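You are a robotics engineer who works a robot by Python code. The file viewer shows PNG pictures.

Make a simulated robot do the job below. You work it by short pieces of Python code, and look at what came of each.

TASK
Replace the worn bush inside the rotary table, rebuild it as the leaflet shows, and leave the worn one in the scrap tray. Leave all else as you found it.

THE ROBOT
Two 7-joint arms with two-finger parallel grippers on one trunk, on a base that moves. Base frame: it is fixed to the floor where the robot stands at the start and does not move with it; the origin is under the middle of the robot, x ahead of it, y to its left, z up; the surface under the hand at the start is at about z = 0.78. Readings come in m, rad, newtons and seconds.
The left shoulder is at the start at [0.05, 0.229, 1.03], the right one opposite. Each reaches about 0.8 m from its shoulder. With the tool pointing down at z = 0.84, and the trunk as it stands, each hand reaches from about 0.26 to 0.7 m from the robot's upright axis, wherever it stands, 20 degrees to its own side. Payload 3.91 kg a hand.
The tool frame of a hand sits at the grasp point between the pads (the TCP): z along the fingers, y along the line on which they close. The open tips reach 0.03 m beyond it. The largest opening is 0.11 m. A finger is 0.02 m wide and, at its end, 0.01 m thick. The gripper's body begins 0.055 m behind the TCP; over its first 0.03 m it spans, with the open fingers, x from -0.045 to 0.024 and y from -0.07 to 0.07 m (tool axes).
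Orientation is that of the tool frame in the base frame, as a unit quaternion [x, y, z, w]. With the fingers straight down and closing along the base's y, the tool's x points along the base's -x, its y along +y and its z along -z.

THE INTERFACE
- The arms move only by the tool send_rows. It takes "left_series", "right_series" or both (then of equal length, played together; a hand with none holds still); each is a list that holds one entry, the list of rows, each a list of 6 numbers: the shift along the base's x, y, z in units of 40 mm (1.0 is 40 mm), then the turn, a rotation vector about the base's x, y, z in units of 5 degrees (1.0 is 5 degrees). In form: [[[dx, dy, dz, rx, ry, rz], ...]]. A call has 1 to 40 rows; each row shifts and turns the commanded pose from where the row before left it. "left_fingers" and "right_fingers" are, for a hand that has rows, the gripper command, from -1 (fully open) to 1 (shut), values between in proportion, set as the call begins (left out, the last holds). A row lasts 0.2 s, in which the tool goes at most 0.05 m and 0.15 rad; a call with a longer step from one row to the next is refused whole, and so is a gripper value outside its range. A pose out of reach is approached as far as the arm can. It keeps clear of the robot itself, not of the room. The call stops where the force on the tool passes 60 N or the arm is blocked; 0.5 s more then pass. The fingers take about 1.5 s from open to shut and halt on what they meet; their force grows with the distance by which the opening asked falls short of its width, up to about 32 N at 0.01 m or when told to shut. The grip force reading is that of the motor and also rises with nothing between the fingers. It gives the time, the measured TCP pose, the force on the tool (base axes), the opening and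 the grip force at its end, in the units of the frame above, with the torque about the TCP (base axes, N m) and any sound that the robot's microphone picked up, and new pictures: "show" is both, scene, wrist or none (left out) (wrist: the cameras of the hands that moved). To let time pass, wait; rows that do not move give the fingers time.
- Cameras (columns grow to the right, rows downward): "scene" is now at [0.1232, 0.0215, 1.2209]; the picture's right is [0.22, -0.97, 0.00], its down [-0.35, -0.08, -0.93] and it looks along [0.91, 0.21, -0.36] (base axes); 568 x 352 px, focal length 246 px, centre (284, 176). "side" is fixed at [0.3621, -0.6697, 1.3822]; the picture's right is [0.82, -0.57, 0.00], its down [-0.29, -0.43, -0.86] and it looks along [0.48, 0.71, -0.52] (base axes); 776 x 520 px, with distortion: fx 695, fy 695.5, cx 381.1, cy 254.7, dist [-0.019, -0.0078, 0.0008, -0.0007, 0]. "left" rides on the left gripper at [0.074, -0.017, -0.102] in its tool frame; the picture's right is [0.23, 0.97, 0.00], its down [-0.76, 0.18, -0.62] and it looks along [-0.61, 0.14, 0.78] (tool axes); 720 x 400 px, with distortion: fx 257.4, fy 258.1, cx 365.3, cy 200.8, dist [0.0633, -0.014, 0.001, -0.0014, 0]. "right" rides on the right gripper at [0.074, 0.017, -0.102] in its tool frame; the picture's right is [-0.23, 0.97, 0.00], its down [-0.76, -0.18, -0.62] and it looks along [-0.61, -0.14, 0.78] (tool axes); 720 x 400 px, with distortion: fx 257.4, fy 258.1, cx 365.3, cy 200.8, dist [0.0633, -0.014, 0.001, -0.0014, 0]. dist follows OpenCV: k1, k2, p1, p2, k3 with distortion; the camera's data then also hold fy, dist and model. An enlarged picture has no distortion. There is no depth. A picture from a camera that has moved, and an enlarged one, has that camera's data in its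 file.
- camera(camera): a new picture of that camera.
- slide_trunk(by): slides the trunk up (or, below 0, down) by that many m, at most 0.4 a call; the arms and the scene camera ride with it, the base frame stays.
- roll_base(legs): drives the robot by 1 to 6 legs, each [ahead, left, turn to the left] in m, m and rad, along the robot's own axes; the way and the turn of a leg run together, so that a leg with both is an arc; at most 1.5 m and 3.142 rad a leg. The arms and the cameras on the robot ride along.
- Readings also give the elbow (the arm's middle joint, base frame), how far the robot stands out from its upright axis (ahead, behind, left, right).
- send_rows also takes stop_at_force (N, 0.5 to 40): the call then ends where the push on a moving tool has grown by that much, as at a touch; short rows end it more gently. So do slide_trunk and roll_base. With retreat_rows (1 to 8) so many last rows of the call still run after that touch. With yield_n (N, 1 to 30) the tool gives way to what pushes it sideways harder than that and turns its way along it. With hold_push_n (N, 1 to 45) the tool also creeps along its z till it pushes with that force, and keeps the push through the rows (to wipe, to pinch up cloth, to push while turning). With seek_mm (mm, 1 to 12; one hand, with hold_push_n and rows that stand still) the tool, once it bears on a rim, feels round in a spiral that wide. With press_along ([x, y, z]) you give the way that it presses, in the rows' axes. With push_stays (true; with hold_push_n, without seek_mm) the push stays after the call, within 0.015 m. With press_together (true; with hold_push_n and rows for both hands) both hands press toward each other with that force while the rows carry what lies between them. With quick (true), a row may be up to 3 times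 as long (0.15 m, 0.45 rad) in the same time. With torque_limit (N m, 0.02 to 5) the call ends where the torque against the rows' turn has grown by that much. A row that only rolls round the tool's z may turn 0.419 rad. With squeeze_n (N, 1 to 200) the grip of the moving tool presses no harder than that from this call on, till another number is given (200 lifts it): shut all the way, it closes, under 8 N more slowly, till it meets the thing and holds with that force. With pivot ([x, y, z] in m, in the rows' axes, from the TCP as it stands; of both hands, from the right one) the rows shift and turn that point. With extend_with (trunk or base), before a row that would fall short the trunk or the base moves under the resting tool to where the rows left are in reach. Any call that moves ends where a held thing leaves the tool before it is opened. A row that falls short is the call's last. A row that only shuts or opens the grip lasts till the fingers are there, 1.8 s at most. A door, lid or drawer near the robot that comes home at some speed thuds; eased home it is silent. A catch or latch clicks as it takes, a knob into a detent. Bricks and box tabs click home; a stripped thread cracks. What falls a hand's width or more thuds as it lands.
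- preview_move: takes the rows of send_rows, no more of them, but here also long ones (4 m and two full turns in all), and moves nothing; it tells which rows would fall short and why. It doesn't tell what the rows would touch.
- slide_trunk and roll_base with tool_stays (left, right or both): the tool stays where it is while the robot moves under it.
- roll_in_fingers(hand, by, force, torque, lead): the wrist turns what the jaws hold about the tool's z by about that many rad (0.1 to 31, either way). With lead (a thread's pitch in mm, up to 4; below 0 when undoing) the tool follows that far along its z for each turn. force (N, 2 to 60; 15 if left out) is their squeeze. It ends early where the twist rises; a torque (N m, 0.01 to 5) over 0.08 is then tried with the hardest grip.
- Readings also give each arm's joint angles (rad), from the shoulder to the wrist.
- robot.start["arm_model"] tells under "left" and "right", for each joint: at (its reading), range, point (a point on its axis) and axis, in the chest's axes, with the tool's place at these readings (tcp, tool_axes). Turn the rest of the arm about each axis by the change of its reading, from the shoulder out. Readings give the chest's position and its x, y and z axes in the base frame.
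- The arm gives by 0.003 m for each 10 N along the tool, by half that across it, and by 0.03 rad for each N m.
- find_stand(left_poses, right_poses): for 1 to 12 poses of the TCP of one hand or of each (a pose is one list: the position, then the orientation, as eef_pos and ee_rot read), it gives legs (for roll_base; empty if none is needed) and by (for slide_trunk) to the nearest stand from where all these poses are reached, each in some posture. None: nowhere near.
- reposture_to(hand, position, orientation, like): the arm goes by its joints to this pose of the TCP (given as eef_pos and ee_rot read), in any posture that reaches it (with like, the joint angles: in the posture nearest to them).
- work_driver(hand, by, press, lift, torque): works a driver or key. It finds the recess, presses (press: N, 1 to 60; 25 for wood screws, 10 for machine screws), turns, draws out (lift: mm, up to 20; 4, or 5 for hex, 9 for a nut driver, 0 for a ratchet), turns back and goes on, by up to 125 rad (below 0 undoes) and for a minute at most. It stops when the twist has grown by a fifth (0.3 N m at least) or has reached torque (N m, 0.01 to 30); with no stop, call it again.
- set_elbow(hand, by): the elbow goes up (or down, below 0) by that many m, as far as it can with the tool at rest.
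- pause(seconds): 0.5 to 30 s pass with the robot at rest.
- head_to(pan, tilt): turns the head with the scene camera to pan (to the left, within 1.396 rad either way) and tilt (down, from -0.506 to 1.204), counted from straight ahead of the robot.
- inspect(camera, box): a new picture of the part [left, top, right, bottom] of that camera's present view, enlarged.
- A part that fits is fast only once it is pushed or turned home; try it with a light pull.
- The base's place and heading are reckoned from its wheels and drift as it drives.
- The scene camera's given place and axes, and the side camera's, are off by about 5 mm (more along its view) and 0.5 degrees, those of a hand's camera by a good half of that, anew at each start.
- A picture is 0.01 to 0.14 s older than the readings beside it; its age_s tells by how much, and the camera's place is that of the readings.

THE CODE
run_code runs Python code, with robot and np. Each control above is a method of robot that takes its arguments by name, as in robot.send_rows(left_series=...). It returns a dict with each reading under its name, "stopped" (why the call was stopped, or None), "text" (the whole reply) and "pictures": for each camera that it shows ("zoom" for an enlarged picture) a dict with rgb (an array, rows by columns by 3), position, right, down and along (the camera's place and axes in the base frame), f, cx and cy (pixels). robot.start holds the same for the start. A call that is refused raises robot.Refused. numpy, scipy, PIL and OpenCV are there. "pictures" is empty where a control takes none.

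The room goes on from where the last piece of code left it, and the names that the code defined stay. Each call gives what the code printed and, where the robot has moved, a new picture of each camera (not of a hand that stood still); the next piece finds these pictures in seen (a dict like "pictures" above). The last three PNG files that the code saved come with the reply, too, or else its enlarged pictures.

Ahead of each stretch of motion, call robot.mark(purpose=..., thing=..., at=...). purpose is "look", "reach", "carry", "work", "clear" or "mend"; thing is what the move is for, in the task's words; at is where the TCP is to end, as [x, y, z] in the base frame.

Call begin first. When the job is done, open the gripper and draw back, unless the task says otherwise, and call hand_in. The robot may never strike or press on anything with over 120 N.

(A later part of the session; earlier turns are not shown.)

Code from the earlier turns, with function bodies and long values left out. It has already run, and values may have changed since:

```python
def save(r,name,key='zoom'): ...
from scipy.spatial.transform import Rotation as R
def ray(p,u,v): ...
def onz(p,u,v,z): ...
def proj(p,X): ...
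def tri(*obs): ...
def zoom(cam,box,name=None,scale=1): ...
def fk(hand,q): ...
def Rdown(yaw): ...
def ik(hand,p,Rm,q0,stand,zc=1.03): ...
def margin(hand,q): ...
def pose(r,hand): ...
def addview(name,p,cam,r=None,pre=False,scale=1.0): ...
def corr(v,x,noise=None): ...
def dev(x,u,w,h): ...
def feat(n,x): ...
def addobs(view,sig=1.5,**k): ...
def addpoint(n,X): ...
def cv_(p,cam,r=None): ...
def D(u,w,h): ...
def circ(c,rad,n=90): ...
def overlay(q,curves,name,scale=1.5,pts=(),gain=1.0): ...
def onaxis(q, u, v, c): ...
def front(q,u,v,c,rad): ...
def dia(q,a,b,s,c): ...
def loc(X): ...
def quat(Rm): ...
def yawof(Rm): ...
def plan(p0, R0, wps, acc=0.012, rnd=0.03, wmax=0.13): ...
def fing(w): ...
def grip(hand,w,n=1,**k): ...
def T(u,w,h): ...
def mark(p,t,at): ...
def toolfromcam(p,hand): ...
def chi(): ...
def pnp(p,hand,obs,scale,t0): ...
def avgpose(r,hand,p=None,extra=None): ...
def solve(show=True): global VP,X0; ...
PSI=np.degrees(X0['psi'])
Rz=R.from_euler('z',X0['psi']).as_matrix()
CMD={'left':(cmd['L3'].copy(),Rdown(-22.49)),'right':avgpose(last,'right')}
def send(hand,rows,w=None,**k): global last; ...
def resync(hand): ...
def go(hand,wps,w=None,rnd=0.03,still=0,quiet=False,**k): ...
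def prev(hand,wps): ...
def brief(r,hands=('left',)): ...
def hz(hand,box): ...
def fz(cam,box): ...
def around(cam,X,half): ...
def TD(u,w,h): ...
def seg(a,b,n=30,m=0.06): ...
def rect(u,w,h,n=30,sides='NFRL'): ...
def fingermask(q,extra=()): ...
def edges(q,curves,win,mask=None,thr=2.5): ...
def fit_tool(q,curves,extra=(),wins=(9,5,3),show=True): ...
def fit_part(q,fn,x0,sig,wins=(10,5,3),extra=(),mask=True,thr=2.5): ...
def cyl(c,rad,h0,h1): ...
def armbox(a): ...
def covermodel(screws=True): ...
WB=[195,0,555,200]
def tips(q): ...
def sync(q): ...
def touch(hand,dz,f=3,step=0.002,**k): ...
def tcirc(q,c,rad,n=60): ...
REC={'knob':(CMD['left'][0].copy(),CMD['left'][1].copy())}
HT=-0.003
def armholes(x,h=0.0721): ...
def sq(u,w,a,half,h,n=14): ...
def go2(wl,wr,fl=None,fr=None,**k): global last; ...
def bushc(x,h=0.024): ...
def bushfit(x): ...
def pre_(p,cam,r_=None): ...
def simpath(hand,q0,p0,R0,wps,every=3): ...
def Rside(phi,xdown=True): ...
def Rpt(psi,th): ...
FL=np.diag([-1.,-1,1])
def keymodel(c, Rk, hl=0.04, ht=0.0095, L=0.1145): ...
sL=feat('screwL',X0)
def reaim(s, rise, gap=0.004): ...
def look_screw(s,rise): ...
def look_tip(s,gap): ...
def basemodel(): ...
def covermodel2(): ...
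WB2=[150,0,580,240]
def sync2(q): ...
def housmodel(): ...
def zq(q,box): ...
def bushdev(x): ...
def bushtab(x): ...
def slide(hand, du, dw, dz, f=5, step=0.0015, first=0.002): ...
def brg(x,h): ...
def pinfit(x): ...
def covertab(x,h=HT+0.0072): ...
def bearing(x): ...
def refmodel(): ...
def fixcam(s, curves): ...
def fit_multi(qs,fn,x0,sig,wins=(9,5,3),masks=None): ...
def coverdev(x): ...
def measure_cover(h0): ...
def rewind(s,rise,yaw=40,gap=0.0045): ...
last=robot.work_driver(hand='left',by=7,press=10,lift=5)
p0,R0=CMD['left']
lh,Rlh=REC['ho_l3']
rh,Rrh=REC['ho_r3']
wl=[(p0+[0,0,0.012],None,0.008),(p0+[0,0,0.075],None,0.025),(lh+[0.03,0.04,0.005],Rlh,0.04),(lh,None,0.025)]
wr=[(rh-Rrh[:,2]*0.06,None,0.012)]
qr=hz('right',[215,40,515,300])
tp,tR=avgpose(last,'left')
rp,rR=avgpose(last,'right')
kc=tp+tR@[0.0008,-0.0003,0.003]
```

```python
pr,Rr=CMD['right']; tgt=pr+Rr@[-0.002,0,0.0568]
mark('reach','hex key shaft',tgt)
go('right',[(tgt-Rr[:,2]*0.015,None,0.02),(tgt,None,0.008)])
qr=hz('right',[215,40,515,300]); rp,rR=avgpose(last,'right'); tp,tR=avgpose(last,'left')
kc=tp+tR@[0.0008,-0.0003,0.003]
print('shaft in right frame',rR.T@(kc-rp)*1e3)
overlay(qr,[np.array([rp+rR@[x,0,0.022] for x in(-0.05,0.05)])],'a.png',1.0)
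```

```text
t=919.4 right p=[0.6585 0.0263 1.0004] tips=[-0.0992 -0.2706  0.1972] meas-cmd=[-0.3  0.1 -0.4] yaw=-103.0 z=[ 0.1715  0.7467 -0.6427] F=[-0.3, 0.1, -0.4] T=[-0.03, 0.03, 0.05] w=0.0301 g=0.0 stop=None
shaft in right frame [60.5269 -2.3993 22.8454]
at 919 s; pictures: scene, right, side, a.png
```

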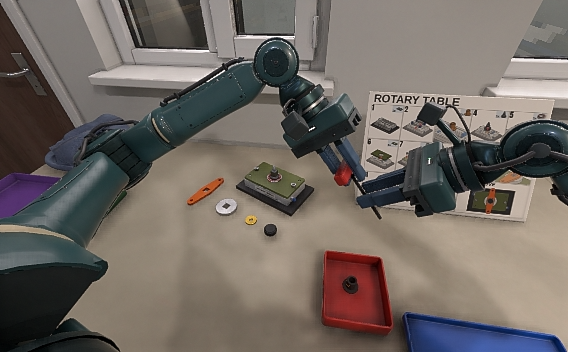

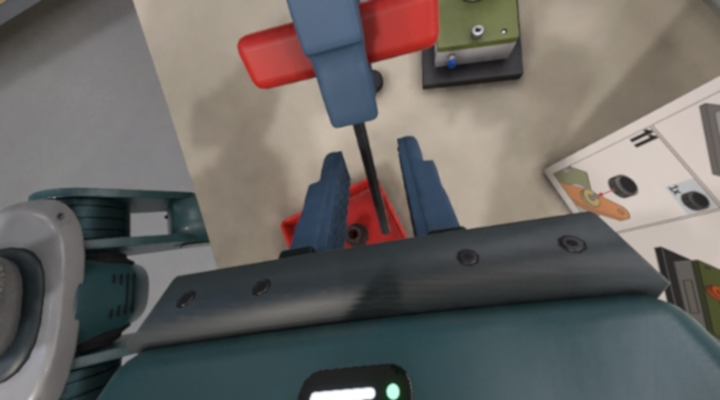

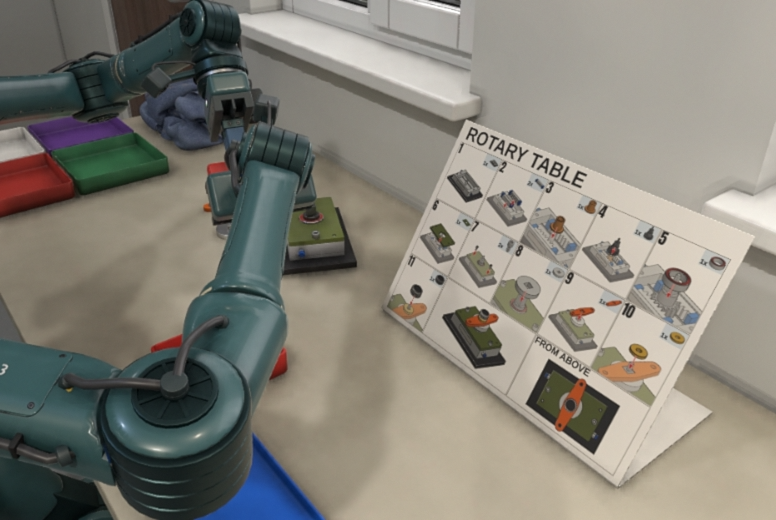

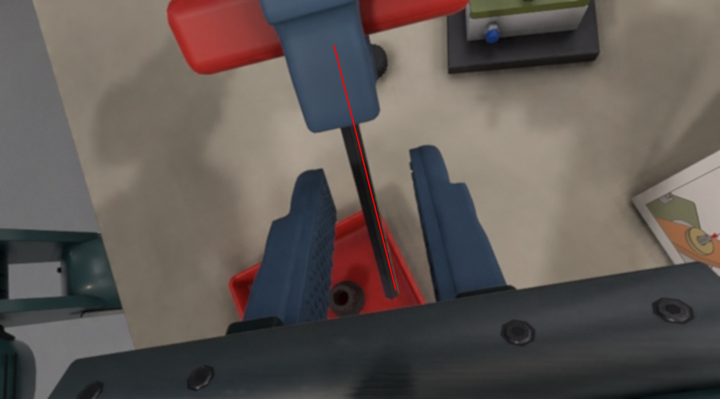

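```python
d=Rr@[0,-0.001,0]
send('right',[np.r_[d/0.04,0,0,0]]+[[0]*6]*3,w=0.0,squeeze_n=200); brief(last,('right','left'))
assert 0.003<last['right_width']<0.008
mark('clear','hex key handle',CMD['left'][0]-CMD['left'][1][:,2]*0.06)
grip('left',0.048,1)
qr=hz('right',[215,20,515,280]); rp,rR=qr['tool']
overlay(qr,[np.array([rp+rR@[x,0,0.022] for x in(-0.05,0.05)])],'a.png',1.0)
print(REC['disc'],REC['arm'],REC['washer'],REC['knob'])
```

```text
t=920.5 right p=[0.6578 0.0278 1.0018] tips=[-0.1003 -0.2695  0.1986] meas-cmd=[-0.5  1.3  1. ] yaw=-103.2 z=[ 0.1719  0.7461 -0.6433] F=[-0.6, -0.2, -0.4] T=[-0.05, 0.13, -0.02] w=0.0052 g=31.5 stop=None
t=920.5 left p=[0.6706 0.0837 1.0342] tips=[-0.103  -0.2546  0.2272] meas-cmd=[ 0.3 -1.4  0.4] yaw=-13.2 z=[-0.1445 -0.6245 -0.7676] F=[0.6, 0.4, 0.5] T=[0.01, -0.14, 0.05] w=0.0174 g=31.8 stop=None
  >> right_mean force: [-0.27, -0.02, -0.02]
t=921.7 left p=[0.6698 0.0842 1.0338] tips=[-0.104  -0.2544  0.2268] meas-cmd=[-0.7 -1.2  0. ] yaw=-13.1 z=[-0.1461 -0.6246 -0.7672] F=[0.4, 0.2, -0.3] T=[0.02, 0.02, 0.0] w=0.0485 g=0.1 stop=None
  >> left_mean force: [0.45, -0.19, -0.38]
(array([0.7603, 0.3727, 0.8118]), array([[-0.9244,  0.3815, -0.0048],
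       [ 0.3814,  0.9244,  0.0036],
       [ 0.0058,  0.0016, -1.    ]])) (array([0.8125, 0.4587, 0.8127]), array([[-0.9249,  0.3802,  0.0029],
       [ 0.3802,  0.9249, -0.0036],
       [-0.0041, -0.0022, -1.    ]])) (array([0.7319, 0.2928, 0.8113]), array([[-0.9246,  0.3809, -0.004 ],
       [ 0.3809,  0.9246,  0.0032],
       [ 0.0049,  0.0014, -1.    ]])) (array([0.7054, 0.2323, 0.815 ]), array([[-0.9254,  0.379 , -0.0028],
       [ 0.379 ,  0.9254,  0.0035],
       [ 0.0039,  0.0022, -1.    ]]))
at 922 s; pictures: scene, right, left, side, a.png
```

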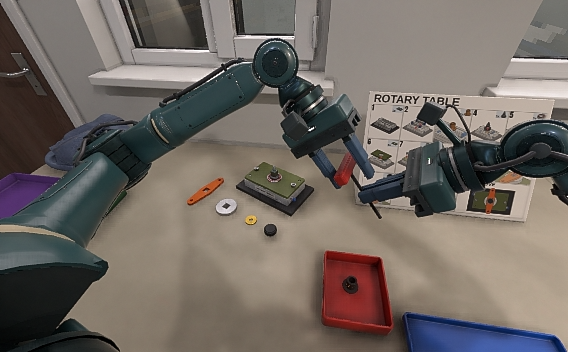

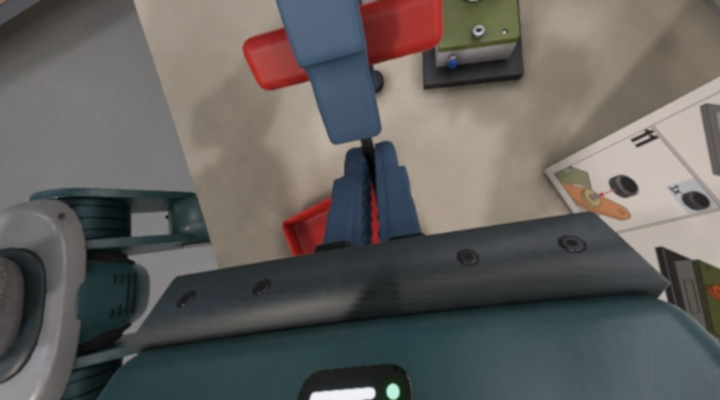

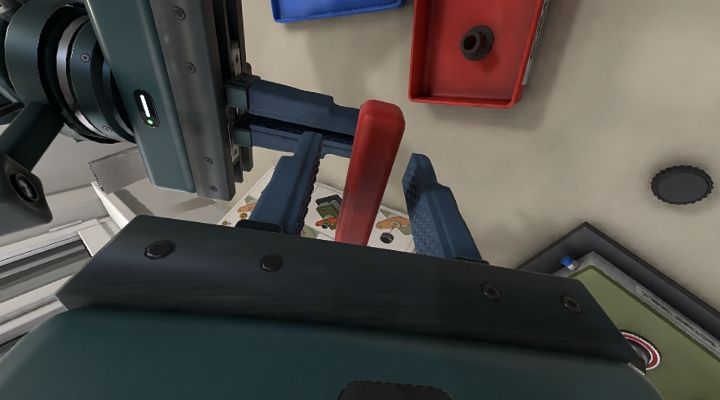

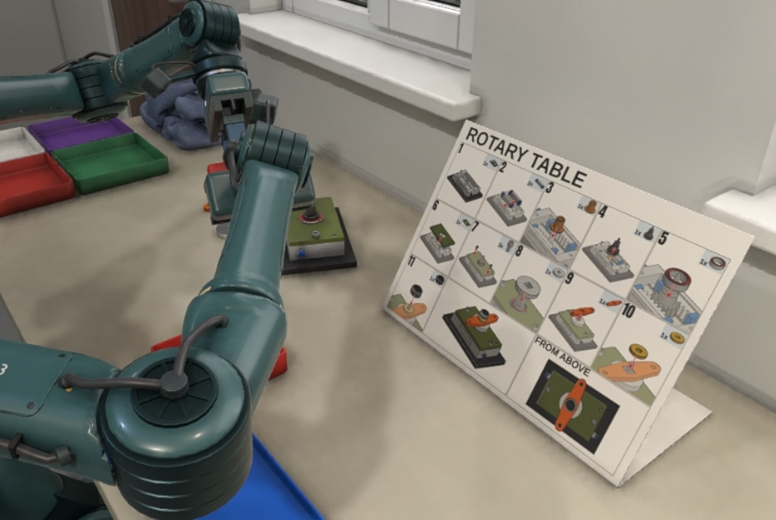

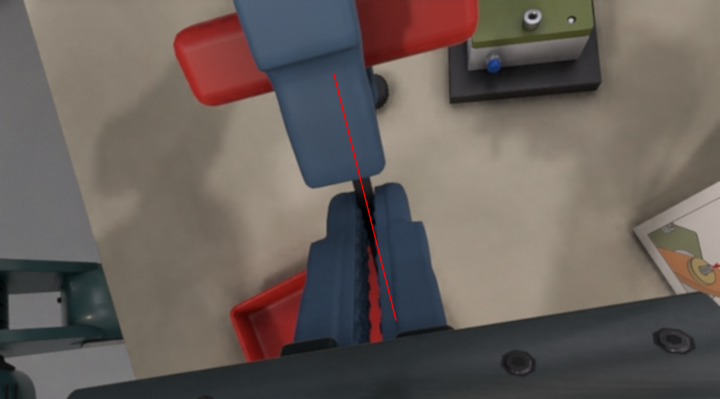

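```python
print(FL)
pk,Rkey=REC['key']
pl,Rl=CMD['left']; pd,Rd=REC['disc']
wl=[(pl-Rl[:,2]*0.06,None,0.02),(pd+[0,0,0.13],Rdown(PSI),0.045),(pd+[0,0,0.06],None,0.03)]
wr=[(np.array([0.59,-0.10,0.93]),Rpt(0,10)@FL,0.04),(pk+[0,0,0.07],Rkey,0.04),(pk+[0,0,0.03],None,0.02)]
prev('left',wl); prev('right',wr)
print(len(plan(*CMD['left'],wl)),len(plan(*CMD['right'],wr)))
```

```text
[[-1.  0.  0.]
 [ 0. -1.  0.]
 [ 0.  0.  1.]]
15 every row is in reach
28 every row is in reach
15 28
at 922 s; pictures: scene, side
```

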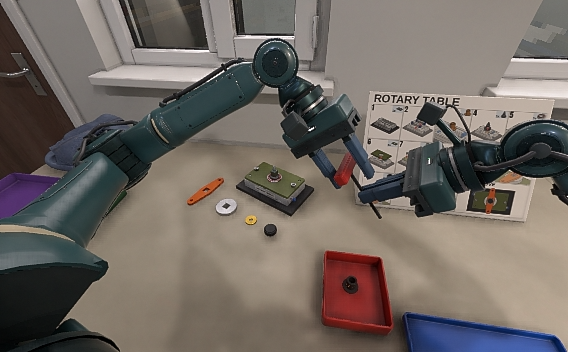

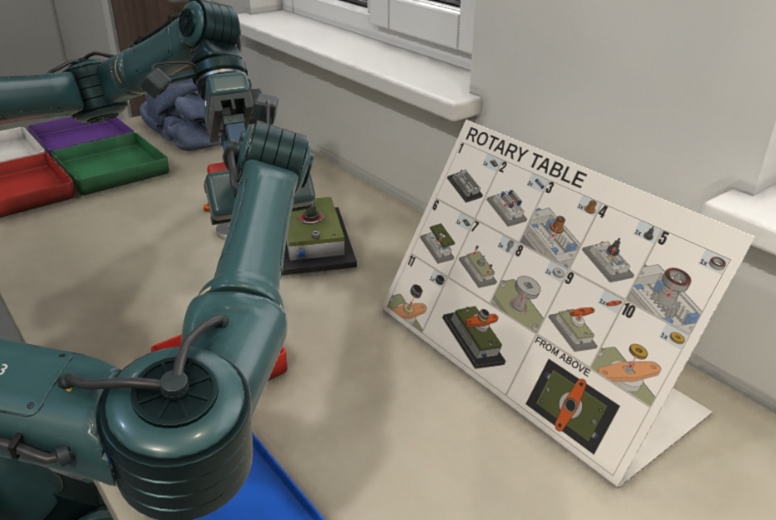

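```python
def go2d(wl,wr,dl=0,dr=0,fl=None,fr=None,**k):
    global last
    a=np.r_[np.zeros((dl,6)),plan(*CMD['left'],wl)]; b=np.r_[np.zeros((dr,6)),plan(*CMD['right'],wr)]; n=max(len(a),len(b))
    a=np.r_[a,np.zeros((n-len(a),6))]; b=np.r_[b,np.zeros((n-len(b),6))]; kw={}
    if fl is not None: kw['left_fingers']=fing(fl)
    if fr is not None: kw['right_fingers']=fing(fr)
    for i in range(0,n,40):
        last=robot.send_rows(left_series=[a[i:i+40].tolist()],right_series=[b[i:i+40].tolist()],**kw,**k); kw={}
        for h,rows in(('left',a),('right',b)):
            p,Rm=CMD[h]
            for x in rows[i:i+40]: p=p+x[:3]*0.04; Rm=R.from_rotvec(np.radians(x[3:]*5)).as_matrix()@Rm
            CMD[h]=(p,Rm)
        if last['stopped']: resync('left');resync('right');break
    brief(last,('left','right')); return last
mark('carry','hex key back to the spares tray',pk)
wl=[(pl-Rl[:,2]*0.06,None,0.02),(pd+[0,0,0.13],Rdown(PSI),0.035),(pd+[0,0,0.06],None,0.02)]
go2d(wl,wr,dr=4,fl=0.072)
print(last['left_joint angles'])
```

```text
t=928.6 left p=[0.7611 0.3731 0.8708] tips=[-0.1336  0.0663  0.0569] meas-cmd=[ 0.5  0.6 -1. ] yaw=-22.5 z=[-0.0043 -0.0003 -1.    ] F=[0.2, 0.2, 0.0] T=[0.01, 0.04, 0.0] w=0.0722 g=0.1 stop=None
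t=928.6 right p=[ 0.5077 -0.1348  0.8464] tips=[-0.173  -0.4998  0.0325] meas-cmd=[-1.4 -0.3 -0.6] yaw=93.0 z=[-0.0004 -0.     -1.    ] F=[-0.2, 0.6, -0.4] T=[0.03, -0.03, -0.02] w=0.0052 g=32.1 stop=None
[1.114, 1.14, -1.122, 1.632, 1.389, -1.613, 0.288]
at 929 s; pictures: scene, right, left, side
```

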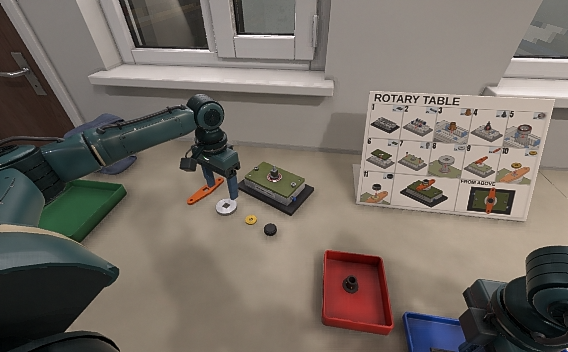

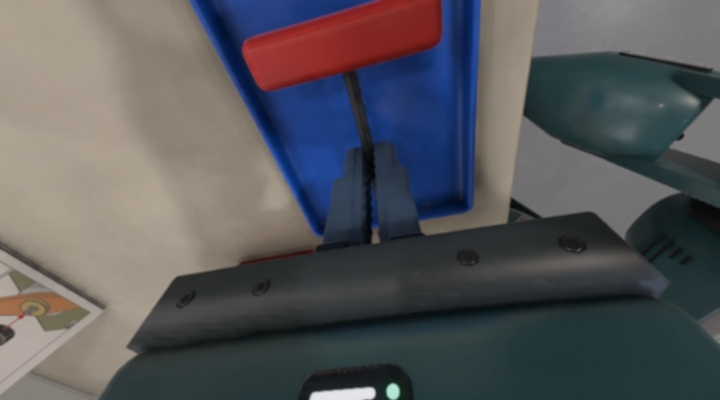

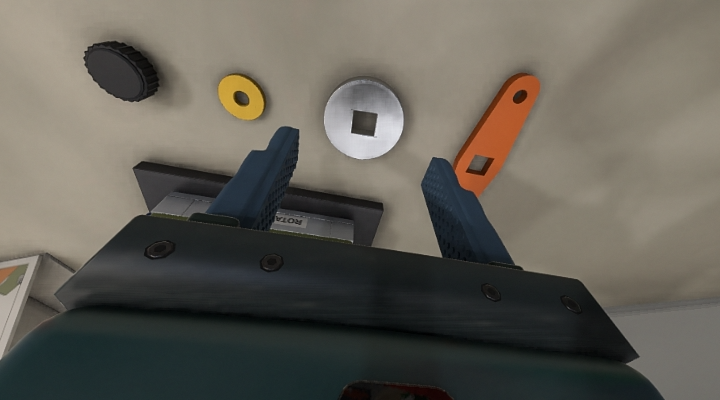

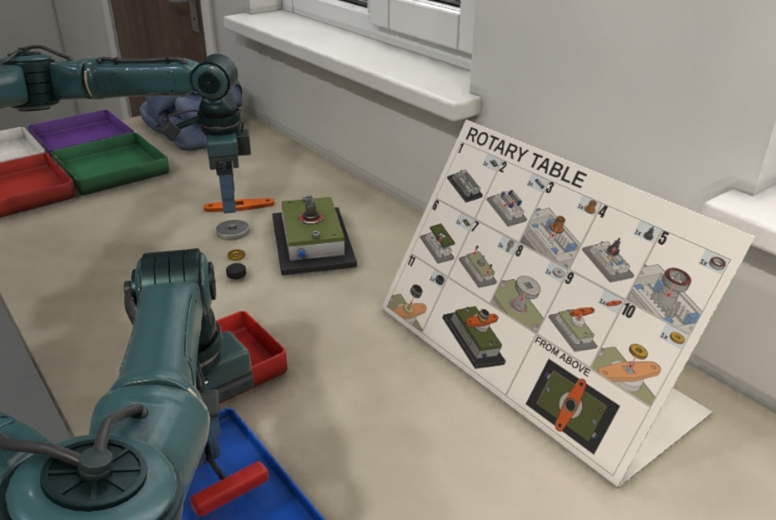

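```python
go('right',[(pk+[0,0,0.007],None,0.012)])
touch('right',0.011,f=3,step=0.002)
print(last['stopped'], CMD['right'][0]-pk)
```

```text
t=929.7 right p=[ 0.508  -0.1339  0.8243] tips=[-0.173  -0.4988  0.0104] meas-cmd=[-1.5  0.6  0.3] yaw=93.0 z=[ 0.0003  0.0017 -1.    ] F=[-0.3, -0.4, 0.6] T=[0.0, 0.03, 0.03] w=0.0052 g=31.8 stop=None
t=931.3 right p=[ 0.5092 -0.1335  0.8178] tips=[-0.1719 -0.4982  0.0039] meas-cmd=[0. 0. 0.] yaw=92.9 z=[ 0.0001 -0.005  -1.    ] F=[0.2, -1.2, 0.1] T=[0.02, 0.01, 0.0] w=0.0052 g=31.6 stop=stopped in row 6 (right hand): the force on the tool changed by as much as was asked; the commanded pose now lies on the row's line, as far along as the tool got
  >> stopped in row 6 (right hand): the force on the tool changed by as much as was asked; the commanded pose now lies on the row's line, as far along as the tool got
stopped in row 6 (right hand): the force on the tool changed by as much as was asked; the commanded pose now lies on the row's line, as far along as the tool got [0.0001 0.0015 0.0008]
at 931 s; pictures: scene, right, side
```

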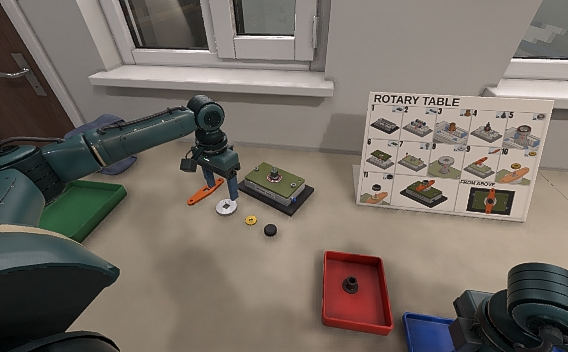

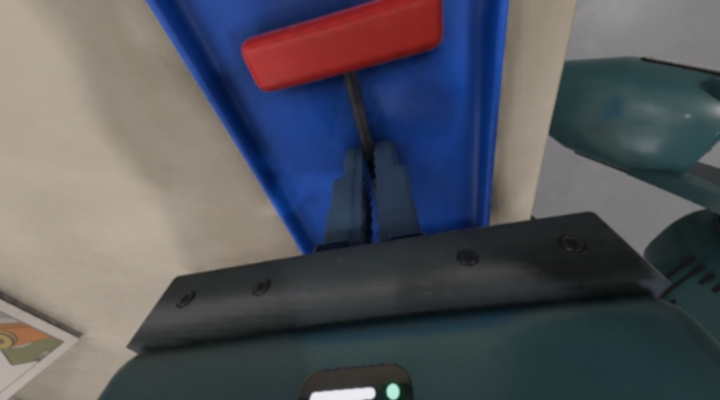

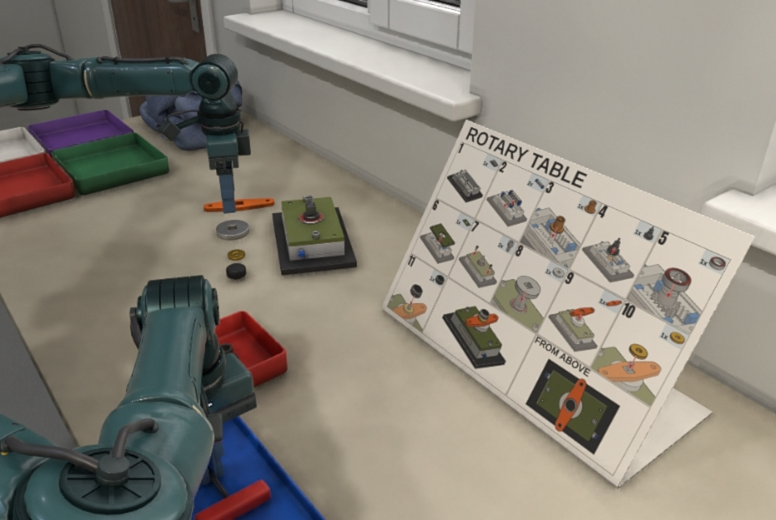

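```python
pr,Rr=CMD['right']; home_r=np.array([0.46,-0.19,0.93])
mark('clear','hex key',home_r)
grip('right',0.036,1)
go('right',[(pr+[0,0,0.06],None,0.02),(home_r,None,0.03)])
```

```text
t=932.1 right p=[ 0.5093 -0.1336  0.8178] tips=[-0.1718 -0.4983  0.0039] meas-cmd=[ 0.1 -0.1 -0. ] yaw=92.9 z=[-0.0014 -0.0051 -1.    ] F=[-0.1, -0.2, -0.6] T=[0.0, -0.04, 0.04] w=0.0361 g=0.0 stop=None
  >> right_mean force: [0.02, 0.13, -0.31]
t=934.2 right p=[ 0.4587 -0.1892  0.93  ] tips=[-0.1972 -0.569   0.116 ] meas-cmd=[-1.5  0.2 -0. ] yaw=92.9 z=[ 0.0008 -0.0054 -1.    ] F=[0.7, 0.0, 0.3] T=[0.0, -0.01, 0.01] w=0.0361 g=0.0 stop=None
at 934 s; pictures: scene, right, side
```

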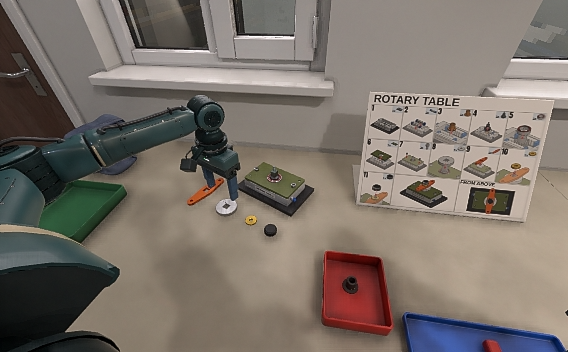

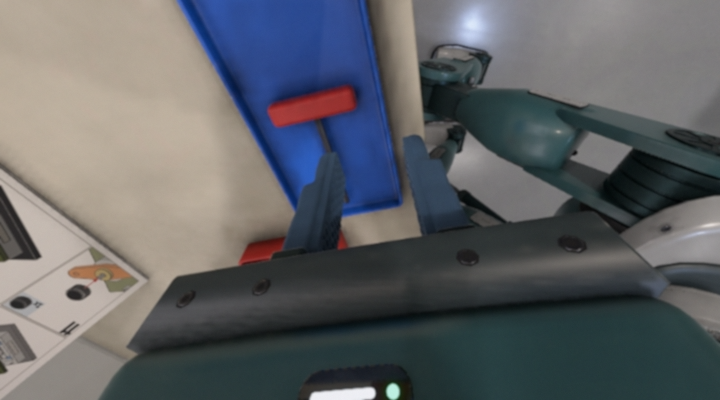

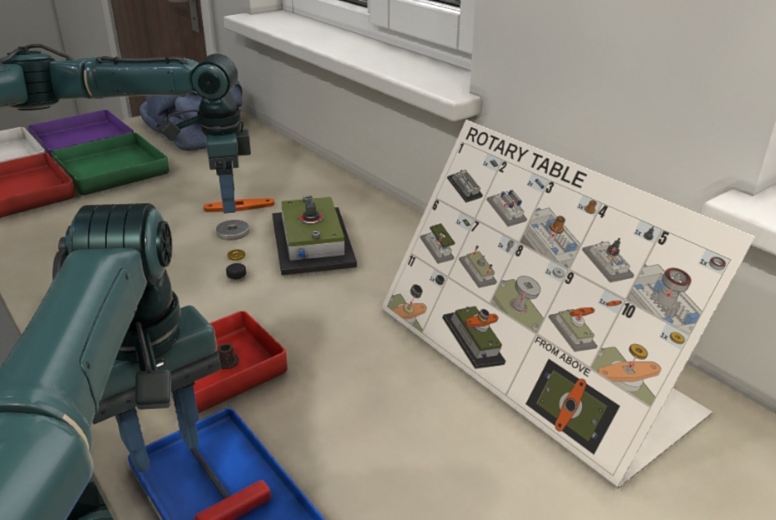

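```python
q=hz('left',[275,65,455,165]); print(tips(q)*1e3, HT, {k:np.round(v,4) for k,v in X0.items()})
def discm(x,h=None):
    h=HT+0.010 if h is None else h
    return [circ(D(x[0],x[1],h),x[3],90)]+sq(x[0],x[1],x[2],x[4],h)
xd=fit_part(q,discm,[-0.134,0.066,np.radians(3),0.029,0.0082],[0.003,0.003,0.1,0.001,0.001],wins=(16,8,4,3))
print(xd[:2]*1e3,np.degrees(xd[2]),xd[3:]*1e3,q['pf'])
overlay(q,discm(xd),'a.png',1.3)
s1=around('side',D(0,0,0.066),16); s2=around('scene',D(0,0,0.066),11)
def sqm(x): return sq(x[0],x[1],x[2],x[3],x[4])
xs=fit_multi([s1,s2],sqm,[0.0009,0,np.radians(3),0.0078,0.071],[0.001,0.001,0.1,0.0004,0.001])
print(xs[:2]*1e3,np.degrees(xs[2]),xs[3:]*1e3)
overlay(s1,sqm(xs),'b.png',1.2); overlay(s2,sqm(xs),'c.png',1.6)
```

```text
[-133.7587   66.1341   57.1594] -0.003 {'cx': np.float64(0.8589), 'cy': np.float64(0.2607), 'psi': np.float64(-0.3931), 'zt': np.float64(0.7839), 's': np.float64(0.0655), 'hs': np.float64(0.0531), 'da': np.float64(0.0298), 'db': np.float64(0.0657), 'hc': np.float64(0.0452), 'hk': np.float64(0.0939), 'ah': np.float64(0.0538), 'ad': np.float64(0.0012), 'ha': np.float64(0.0721), 'pu': np.float64(0.0612), 'pw': np.float64(0.099), 'hp': np.float64(0.0119), 'hu': np.float64(0.0446), 'hw': np.float64(0.0756), 'fa': np.float64(0.0098), 'fb': np.float64(0.0009), 'fz': np.float64(0.03), 'dx': np.float64(0.0006), 'dy': np.float64(-0.0005), 'dth': np.float64(0.0034), 'left0': np.float64(0.0003), 'left1': np.float64(0.0001), 'left2': np.float64(0.0046), 'left3': np.float64(-0.0008), 'left4': np.float64(-0.0017), 'left5': np.float64(0.0094), 'right0': np.float64(-0.0038), 'right1': np.float64(0.0009), 'right2': np.float64(0.0007), 'right3': np.float64(0.001), 'right4': np.float64(-0.0021), 'right5': np.float64(0.0005), 'scene0': np.float64(-0.0007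), 'scene1': np.float64(-0.0006), 'scene2': np.float64(-0.0035), 'scene3': np.float64(0.0035), 'scene4': np.float64(-0.0051), 'scene5': np.float64(0.0088), 'side0': np.float64(0.0006), 'side1': np.float64(-0.0012), 'side2': np.float64(-0.0009), 'side3': np.float64(0.0052), 'side4': np.float64(0.0027), 'side5': np.float64(-0.0037)}
[-134.3074   65.4324] 4.4988278029703155 [28.4988  8.5478] (144, 0.41)
n [51, 55] mean|d| 0.53
[ 1.1614 -0.7692] 3.7318534116335864 [ 7.4179 70.7639]
at 934 s; pictures: a.png, b.png, c.png
```

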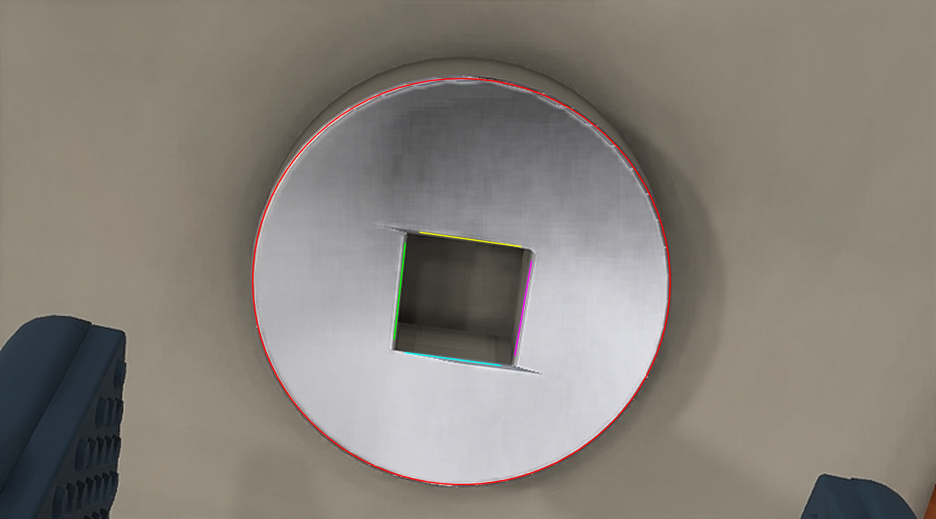

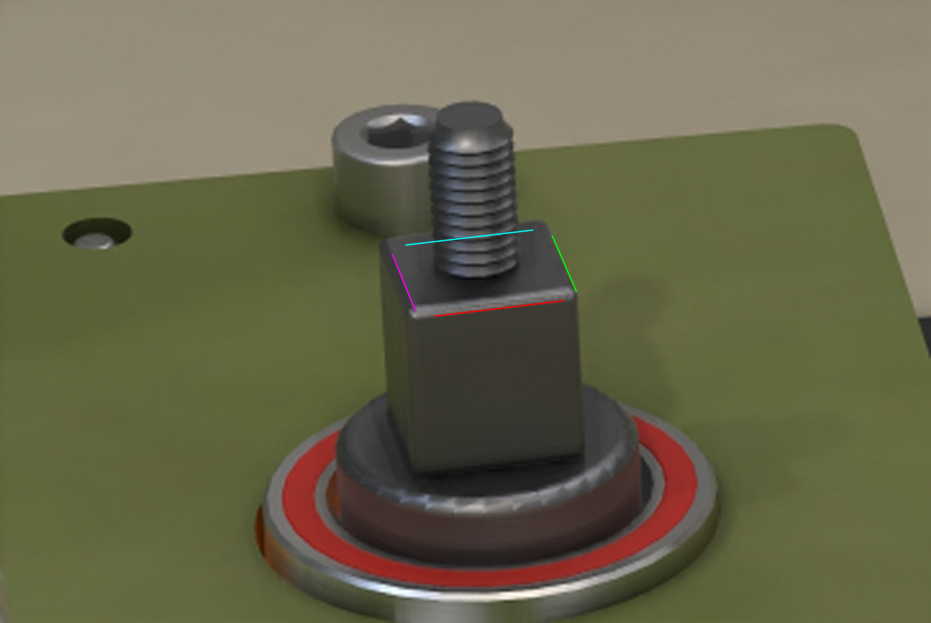

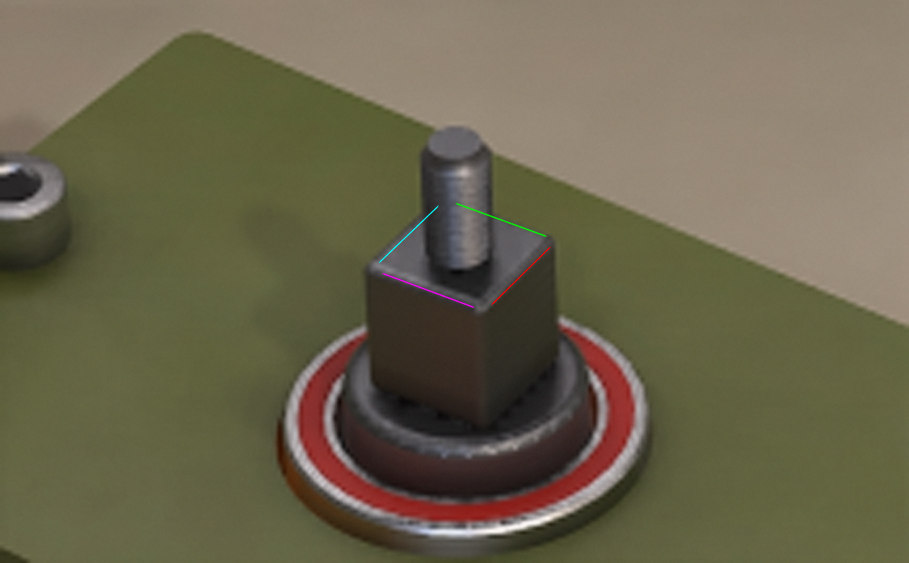

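```python
sync(q)
tg=T(xd[0],xd[1],-0.0012)
mark('reach','disc',tg)
go('left',[(tg+[0,0,0.012],None,0.02),(tg,None,0.006)])
q=hz('left',[245,70,485,204]); print(tips(q)*1e3)
x2=fit_part(q,discm,xd,[0.003,0.003,0.1,0.0003,0.0003],wins=(16,8,4,3)); print(x2[:2]*1e3-tips(q)[:2]*1e3,np.degrees(x2[2]),q['pf'])
overlay(q,discm(x2),'a.png',1.3)
```

```text
t=935.8 left p=[0.7608 0.3734 0.8134] tips=[-0.1339  0.0665 -0.0006] meas-cmd=[0.5 1.1 0.6] yaw=-22.5 z=[-0.0052  0.0004 -1.    ] F=[-0.6, 0.4, 0.6] T=[-0.01, 0.02, 0.03] w=0.0722 g=0.1 stop=None
[-134.1065   66.1395   -0.7721]
[ 0.1434 -0.1581] 3.9807976675654047 (126, 0.38)
at 936 s; pictures: scene, left, side, a.png
```

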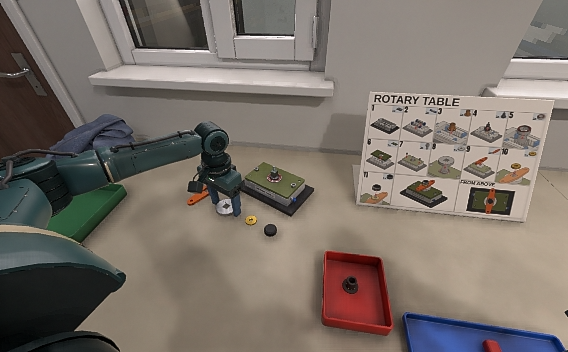

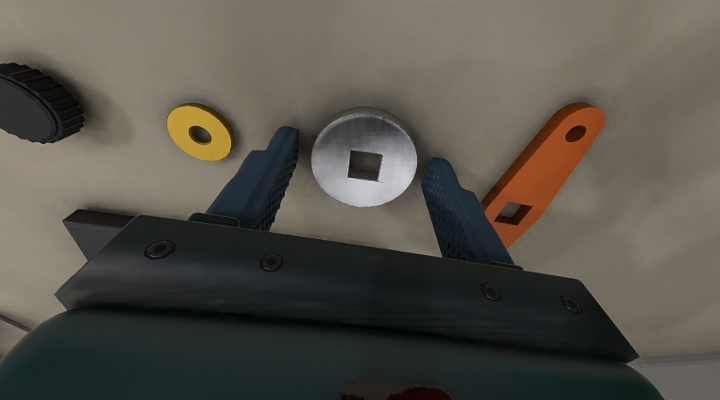

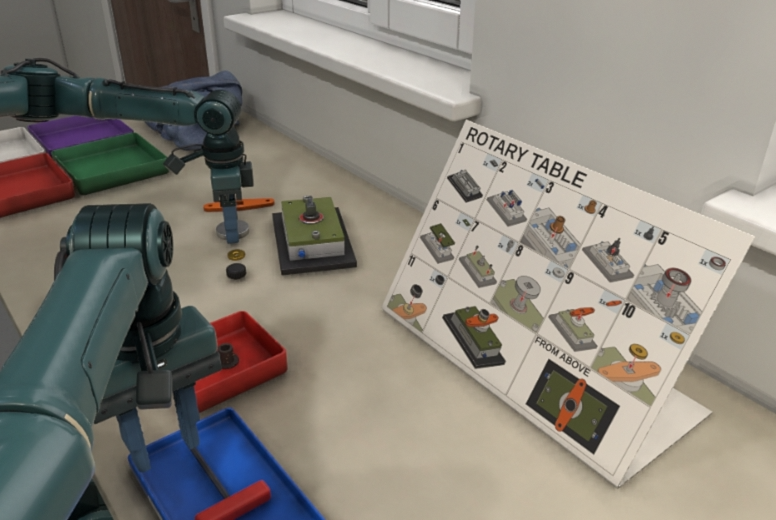

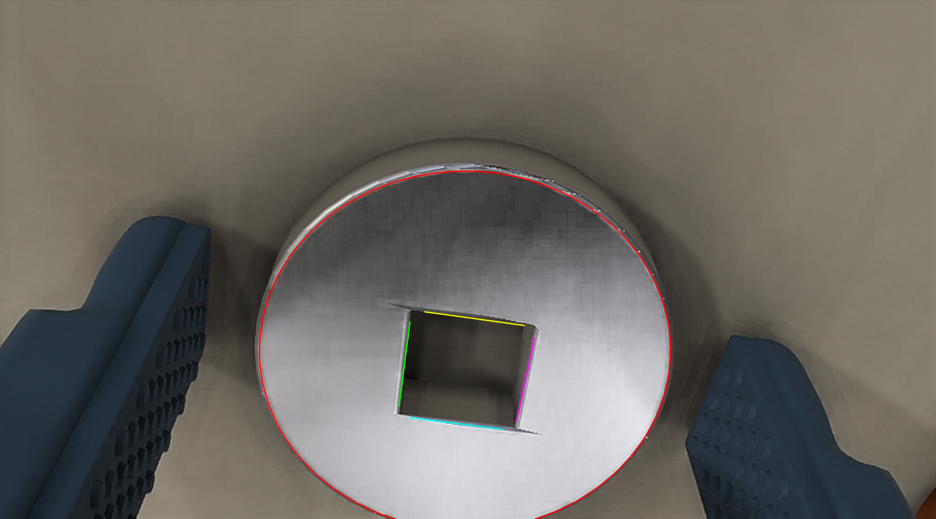

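```python
grip('left',0.0,2,squeeze_n=20)
assert 0.055<last['left_width']<0.060
q=hz('left',[245,70,485,204]); x2=fit_part(q,discm,x2,[0.003,0.003,0.1,0.0003,0.0003],wins=(8,4,3))
offd=x2[:2]-tips(q)[:2]; angd=np.degrees(x2[2])-(yawof(q['tool'][1])-PSI); hd=HT-tips(q)[2]
print('disc in hand',offd*1e3,angd,hd*1e3)
sync(q)
SH=np.array([0.0009,-0.0004]); Rn=Rdown(PSI+3.5-angd)
p0=CMD['left'][0]; tg=T(SH[0]-offd[0],SH[1]-offd[1],0.092)
mark('carry','disc onto the shaft',T(SH[0],SH[1],0.056))
go('left',[(p0+[0,0,0.105],None,0.03),(tg+[0,0,0.012],Rn,0.035),(tg,None,0.01)],rnd=0.025)
q=hz('left',WB2); print(WB,WB2)
```

```text
t=936.9 left p=[0.7608 0.3734 0.8133] tips=[-0.1339  0.0665 -0.0007] meas-cmd=[0.5 1.1 0.5] yaw=-22.5 z=[-0.0052  0.0004 -1.    ] F=[0.2, 1.0, 0.3] T=[-0.02, -0.01, -0.01] w=0.0576 g=19.0 stop=None
  >> left_mean force: [-0.17, 0.08, 0.13]
disc in hand [ 0.1731 -0.0962] 3.9953486685740565 -2.1594521666342654
t=939.5 left p=[0.859  0.2594 0.9066] tips=[ 0.0005 -0.0011  0.0926] meas-cmd=[-0.2 -0.9  0.6] yaw=-22.9 z=[-0.0025  0.0027 -1.    ] F=[-0.6, 0.2, -1.1] T=[-0.06, -0.02, 0.04] w=0.0576 g=18.9 stop=None
[195, 0, 555, 200] [150, 0, 580, 240]
at 939 s; pictures: scene, left, side, 744_zoom.png, 747_zoom.png
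```

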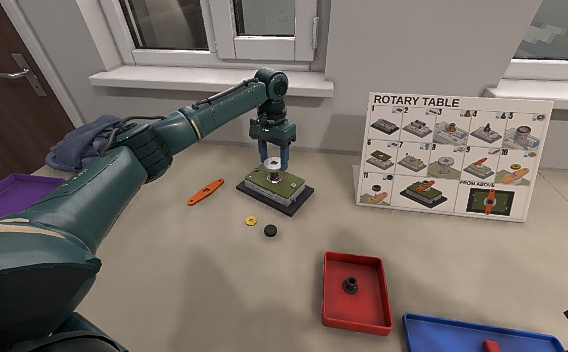

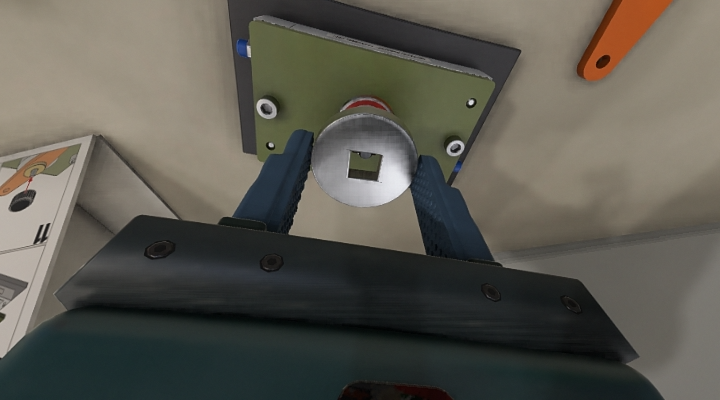

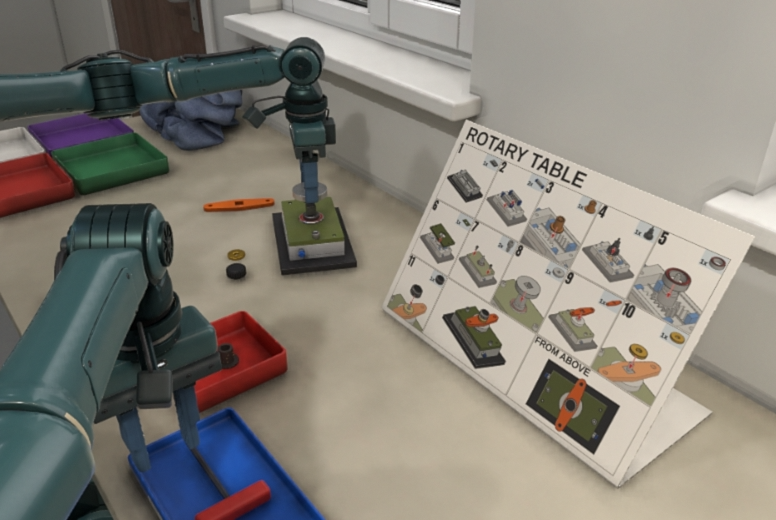

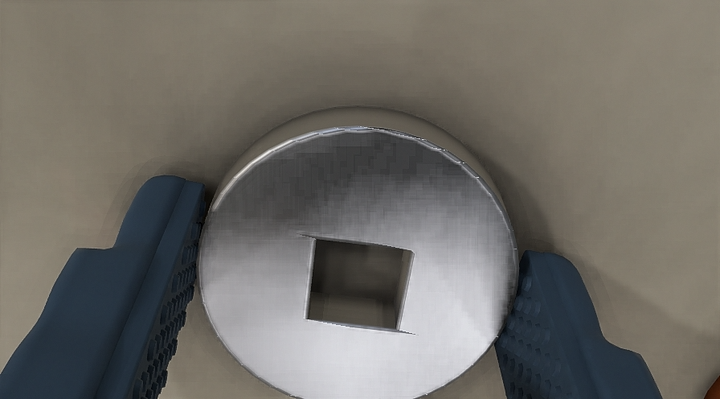

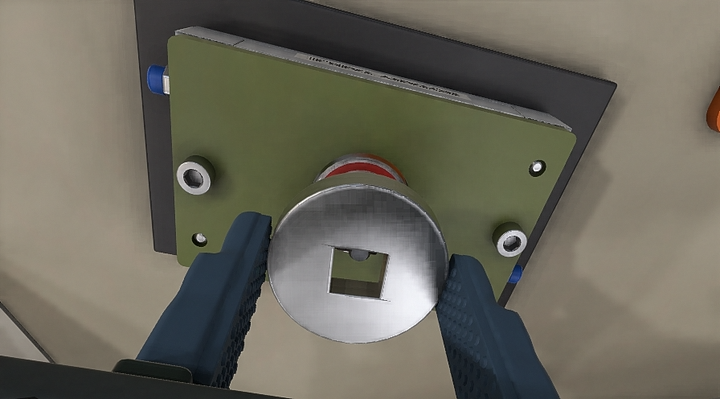

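```python
fit_tool(q,covermodel(),[cyl(D(0,0,0)[:2],0.032,0.088,0.103)])
tq=tips(q)
go('left',[(CMD['left'][0]+Rz@[SH[0]-offd[0]-tq[0],SH[1]-offd[1]-tq[1],0.076-tq[2]],None,0.006)])
q=hz('left',WB2); fit_tool(q,covermodel(),[cyl(D(0,0,0)[:2],0.032,0.072,0.087)])
tq=tips(q); ht=tq[2]+hd+0.010
q2=zq(q,[305,110,425,215]) if False else hz('left',[275,105,455,205])
q2.update({k:q[k] for k in ()}); 
overlay(q,covermodel()+sq(SH[0],SH[1],np.radians(3.5),0.0078,0.071),'a.png',1.4)
s1=around('side',D(0,0,0.070),20); s2=around('scene',D(0,0,0.070),14)
overlay(s1,[circ(D(tq[0]+offd[0],tq[1]+offd[1],ht),0.029),circ(D(SH[0],SH[1],0.0862),0.003)],'b.png',1.2)
overlay(s2,discm([tq[0]+offd[0],tq[1]+offd[1],np.radians(3.5),0.029,0.0085],ht),'c.png',1.6)
```

```text
fit: tips=[ 0.1439 -0.8694 92.8805] yaw=-22.97 zaxis(dev)=[-0.0034 -0.0017 -1.    ] n=199 med=0.26px true-cmd=[-0.583  -0.5655  0.8805]
t=940.4 left p=[0.8597 0.2597 0.889 ] tips=[ 0.0011 -0.0006  0.0751] meas-cmd=[-0.2 -0.8 -0.1] yaw=-22.9 z=[-0.0025  0.0014 -1.    ] F=[0.3, 0.0, -1.4] T=[0.0, 0.0, -0.04] w=0.0576 g=19.1 stop=None
fit: tips=[ 0.4114 -0.6247 75.8536] yaw=-22.98 zaxis(dev)=[-0.003  -0.0028 -1.    ] n=194 med=0.26px true-cmd=[-0.8986 -0.8864  0.7341]
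at 940 s; pictures: scene, left, side, a.png, b.png, c.png
```

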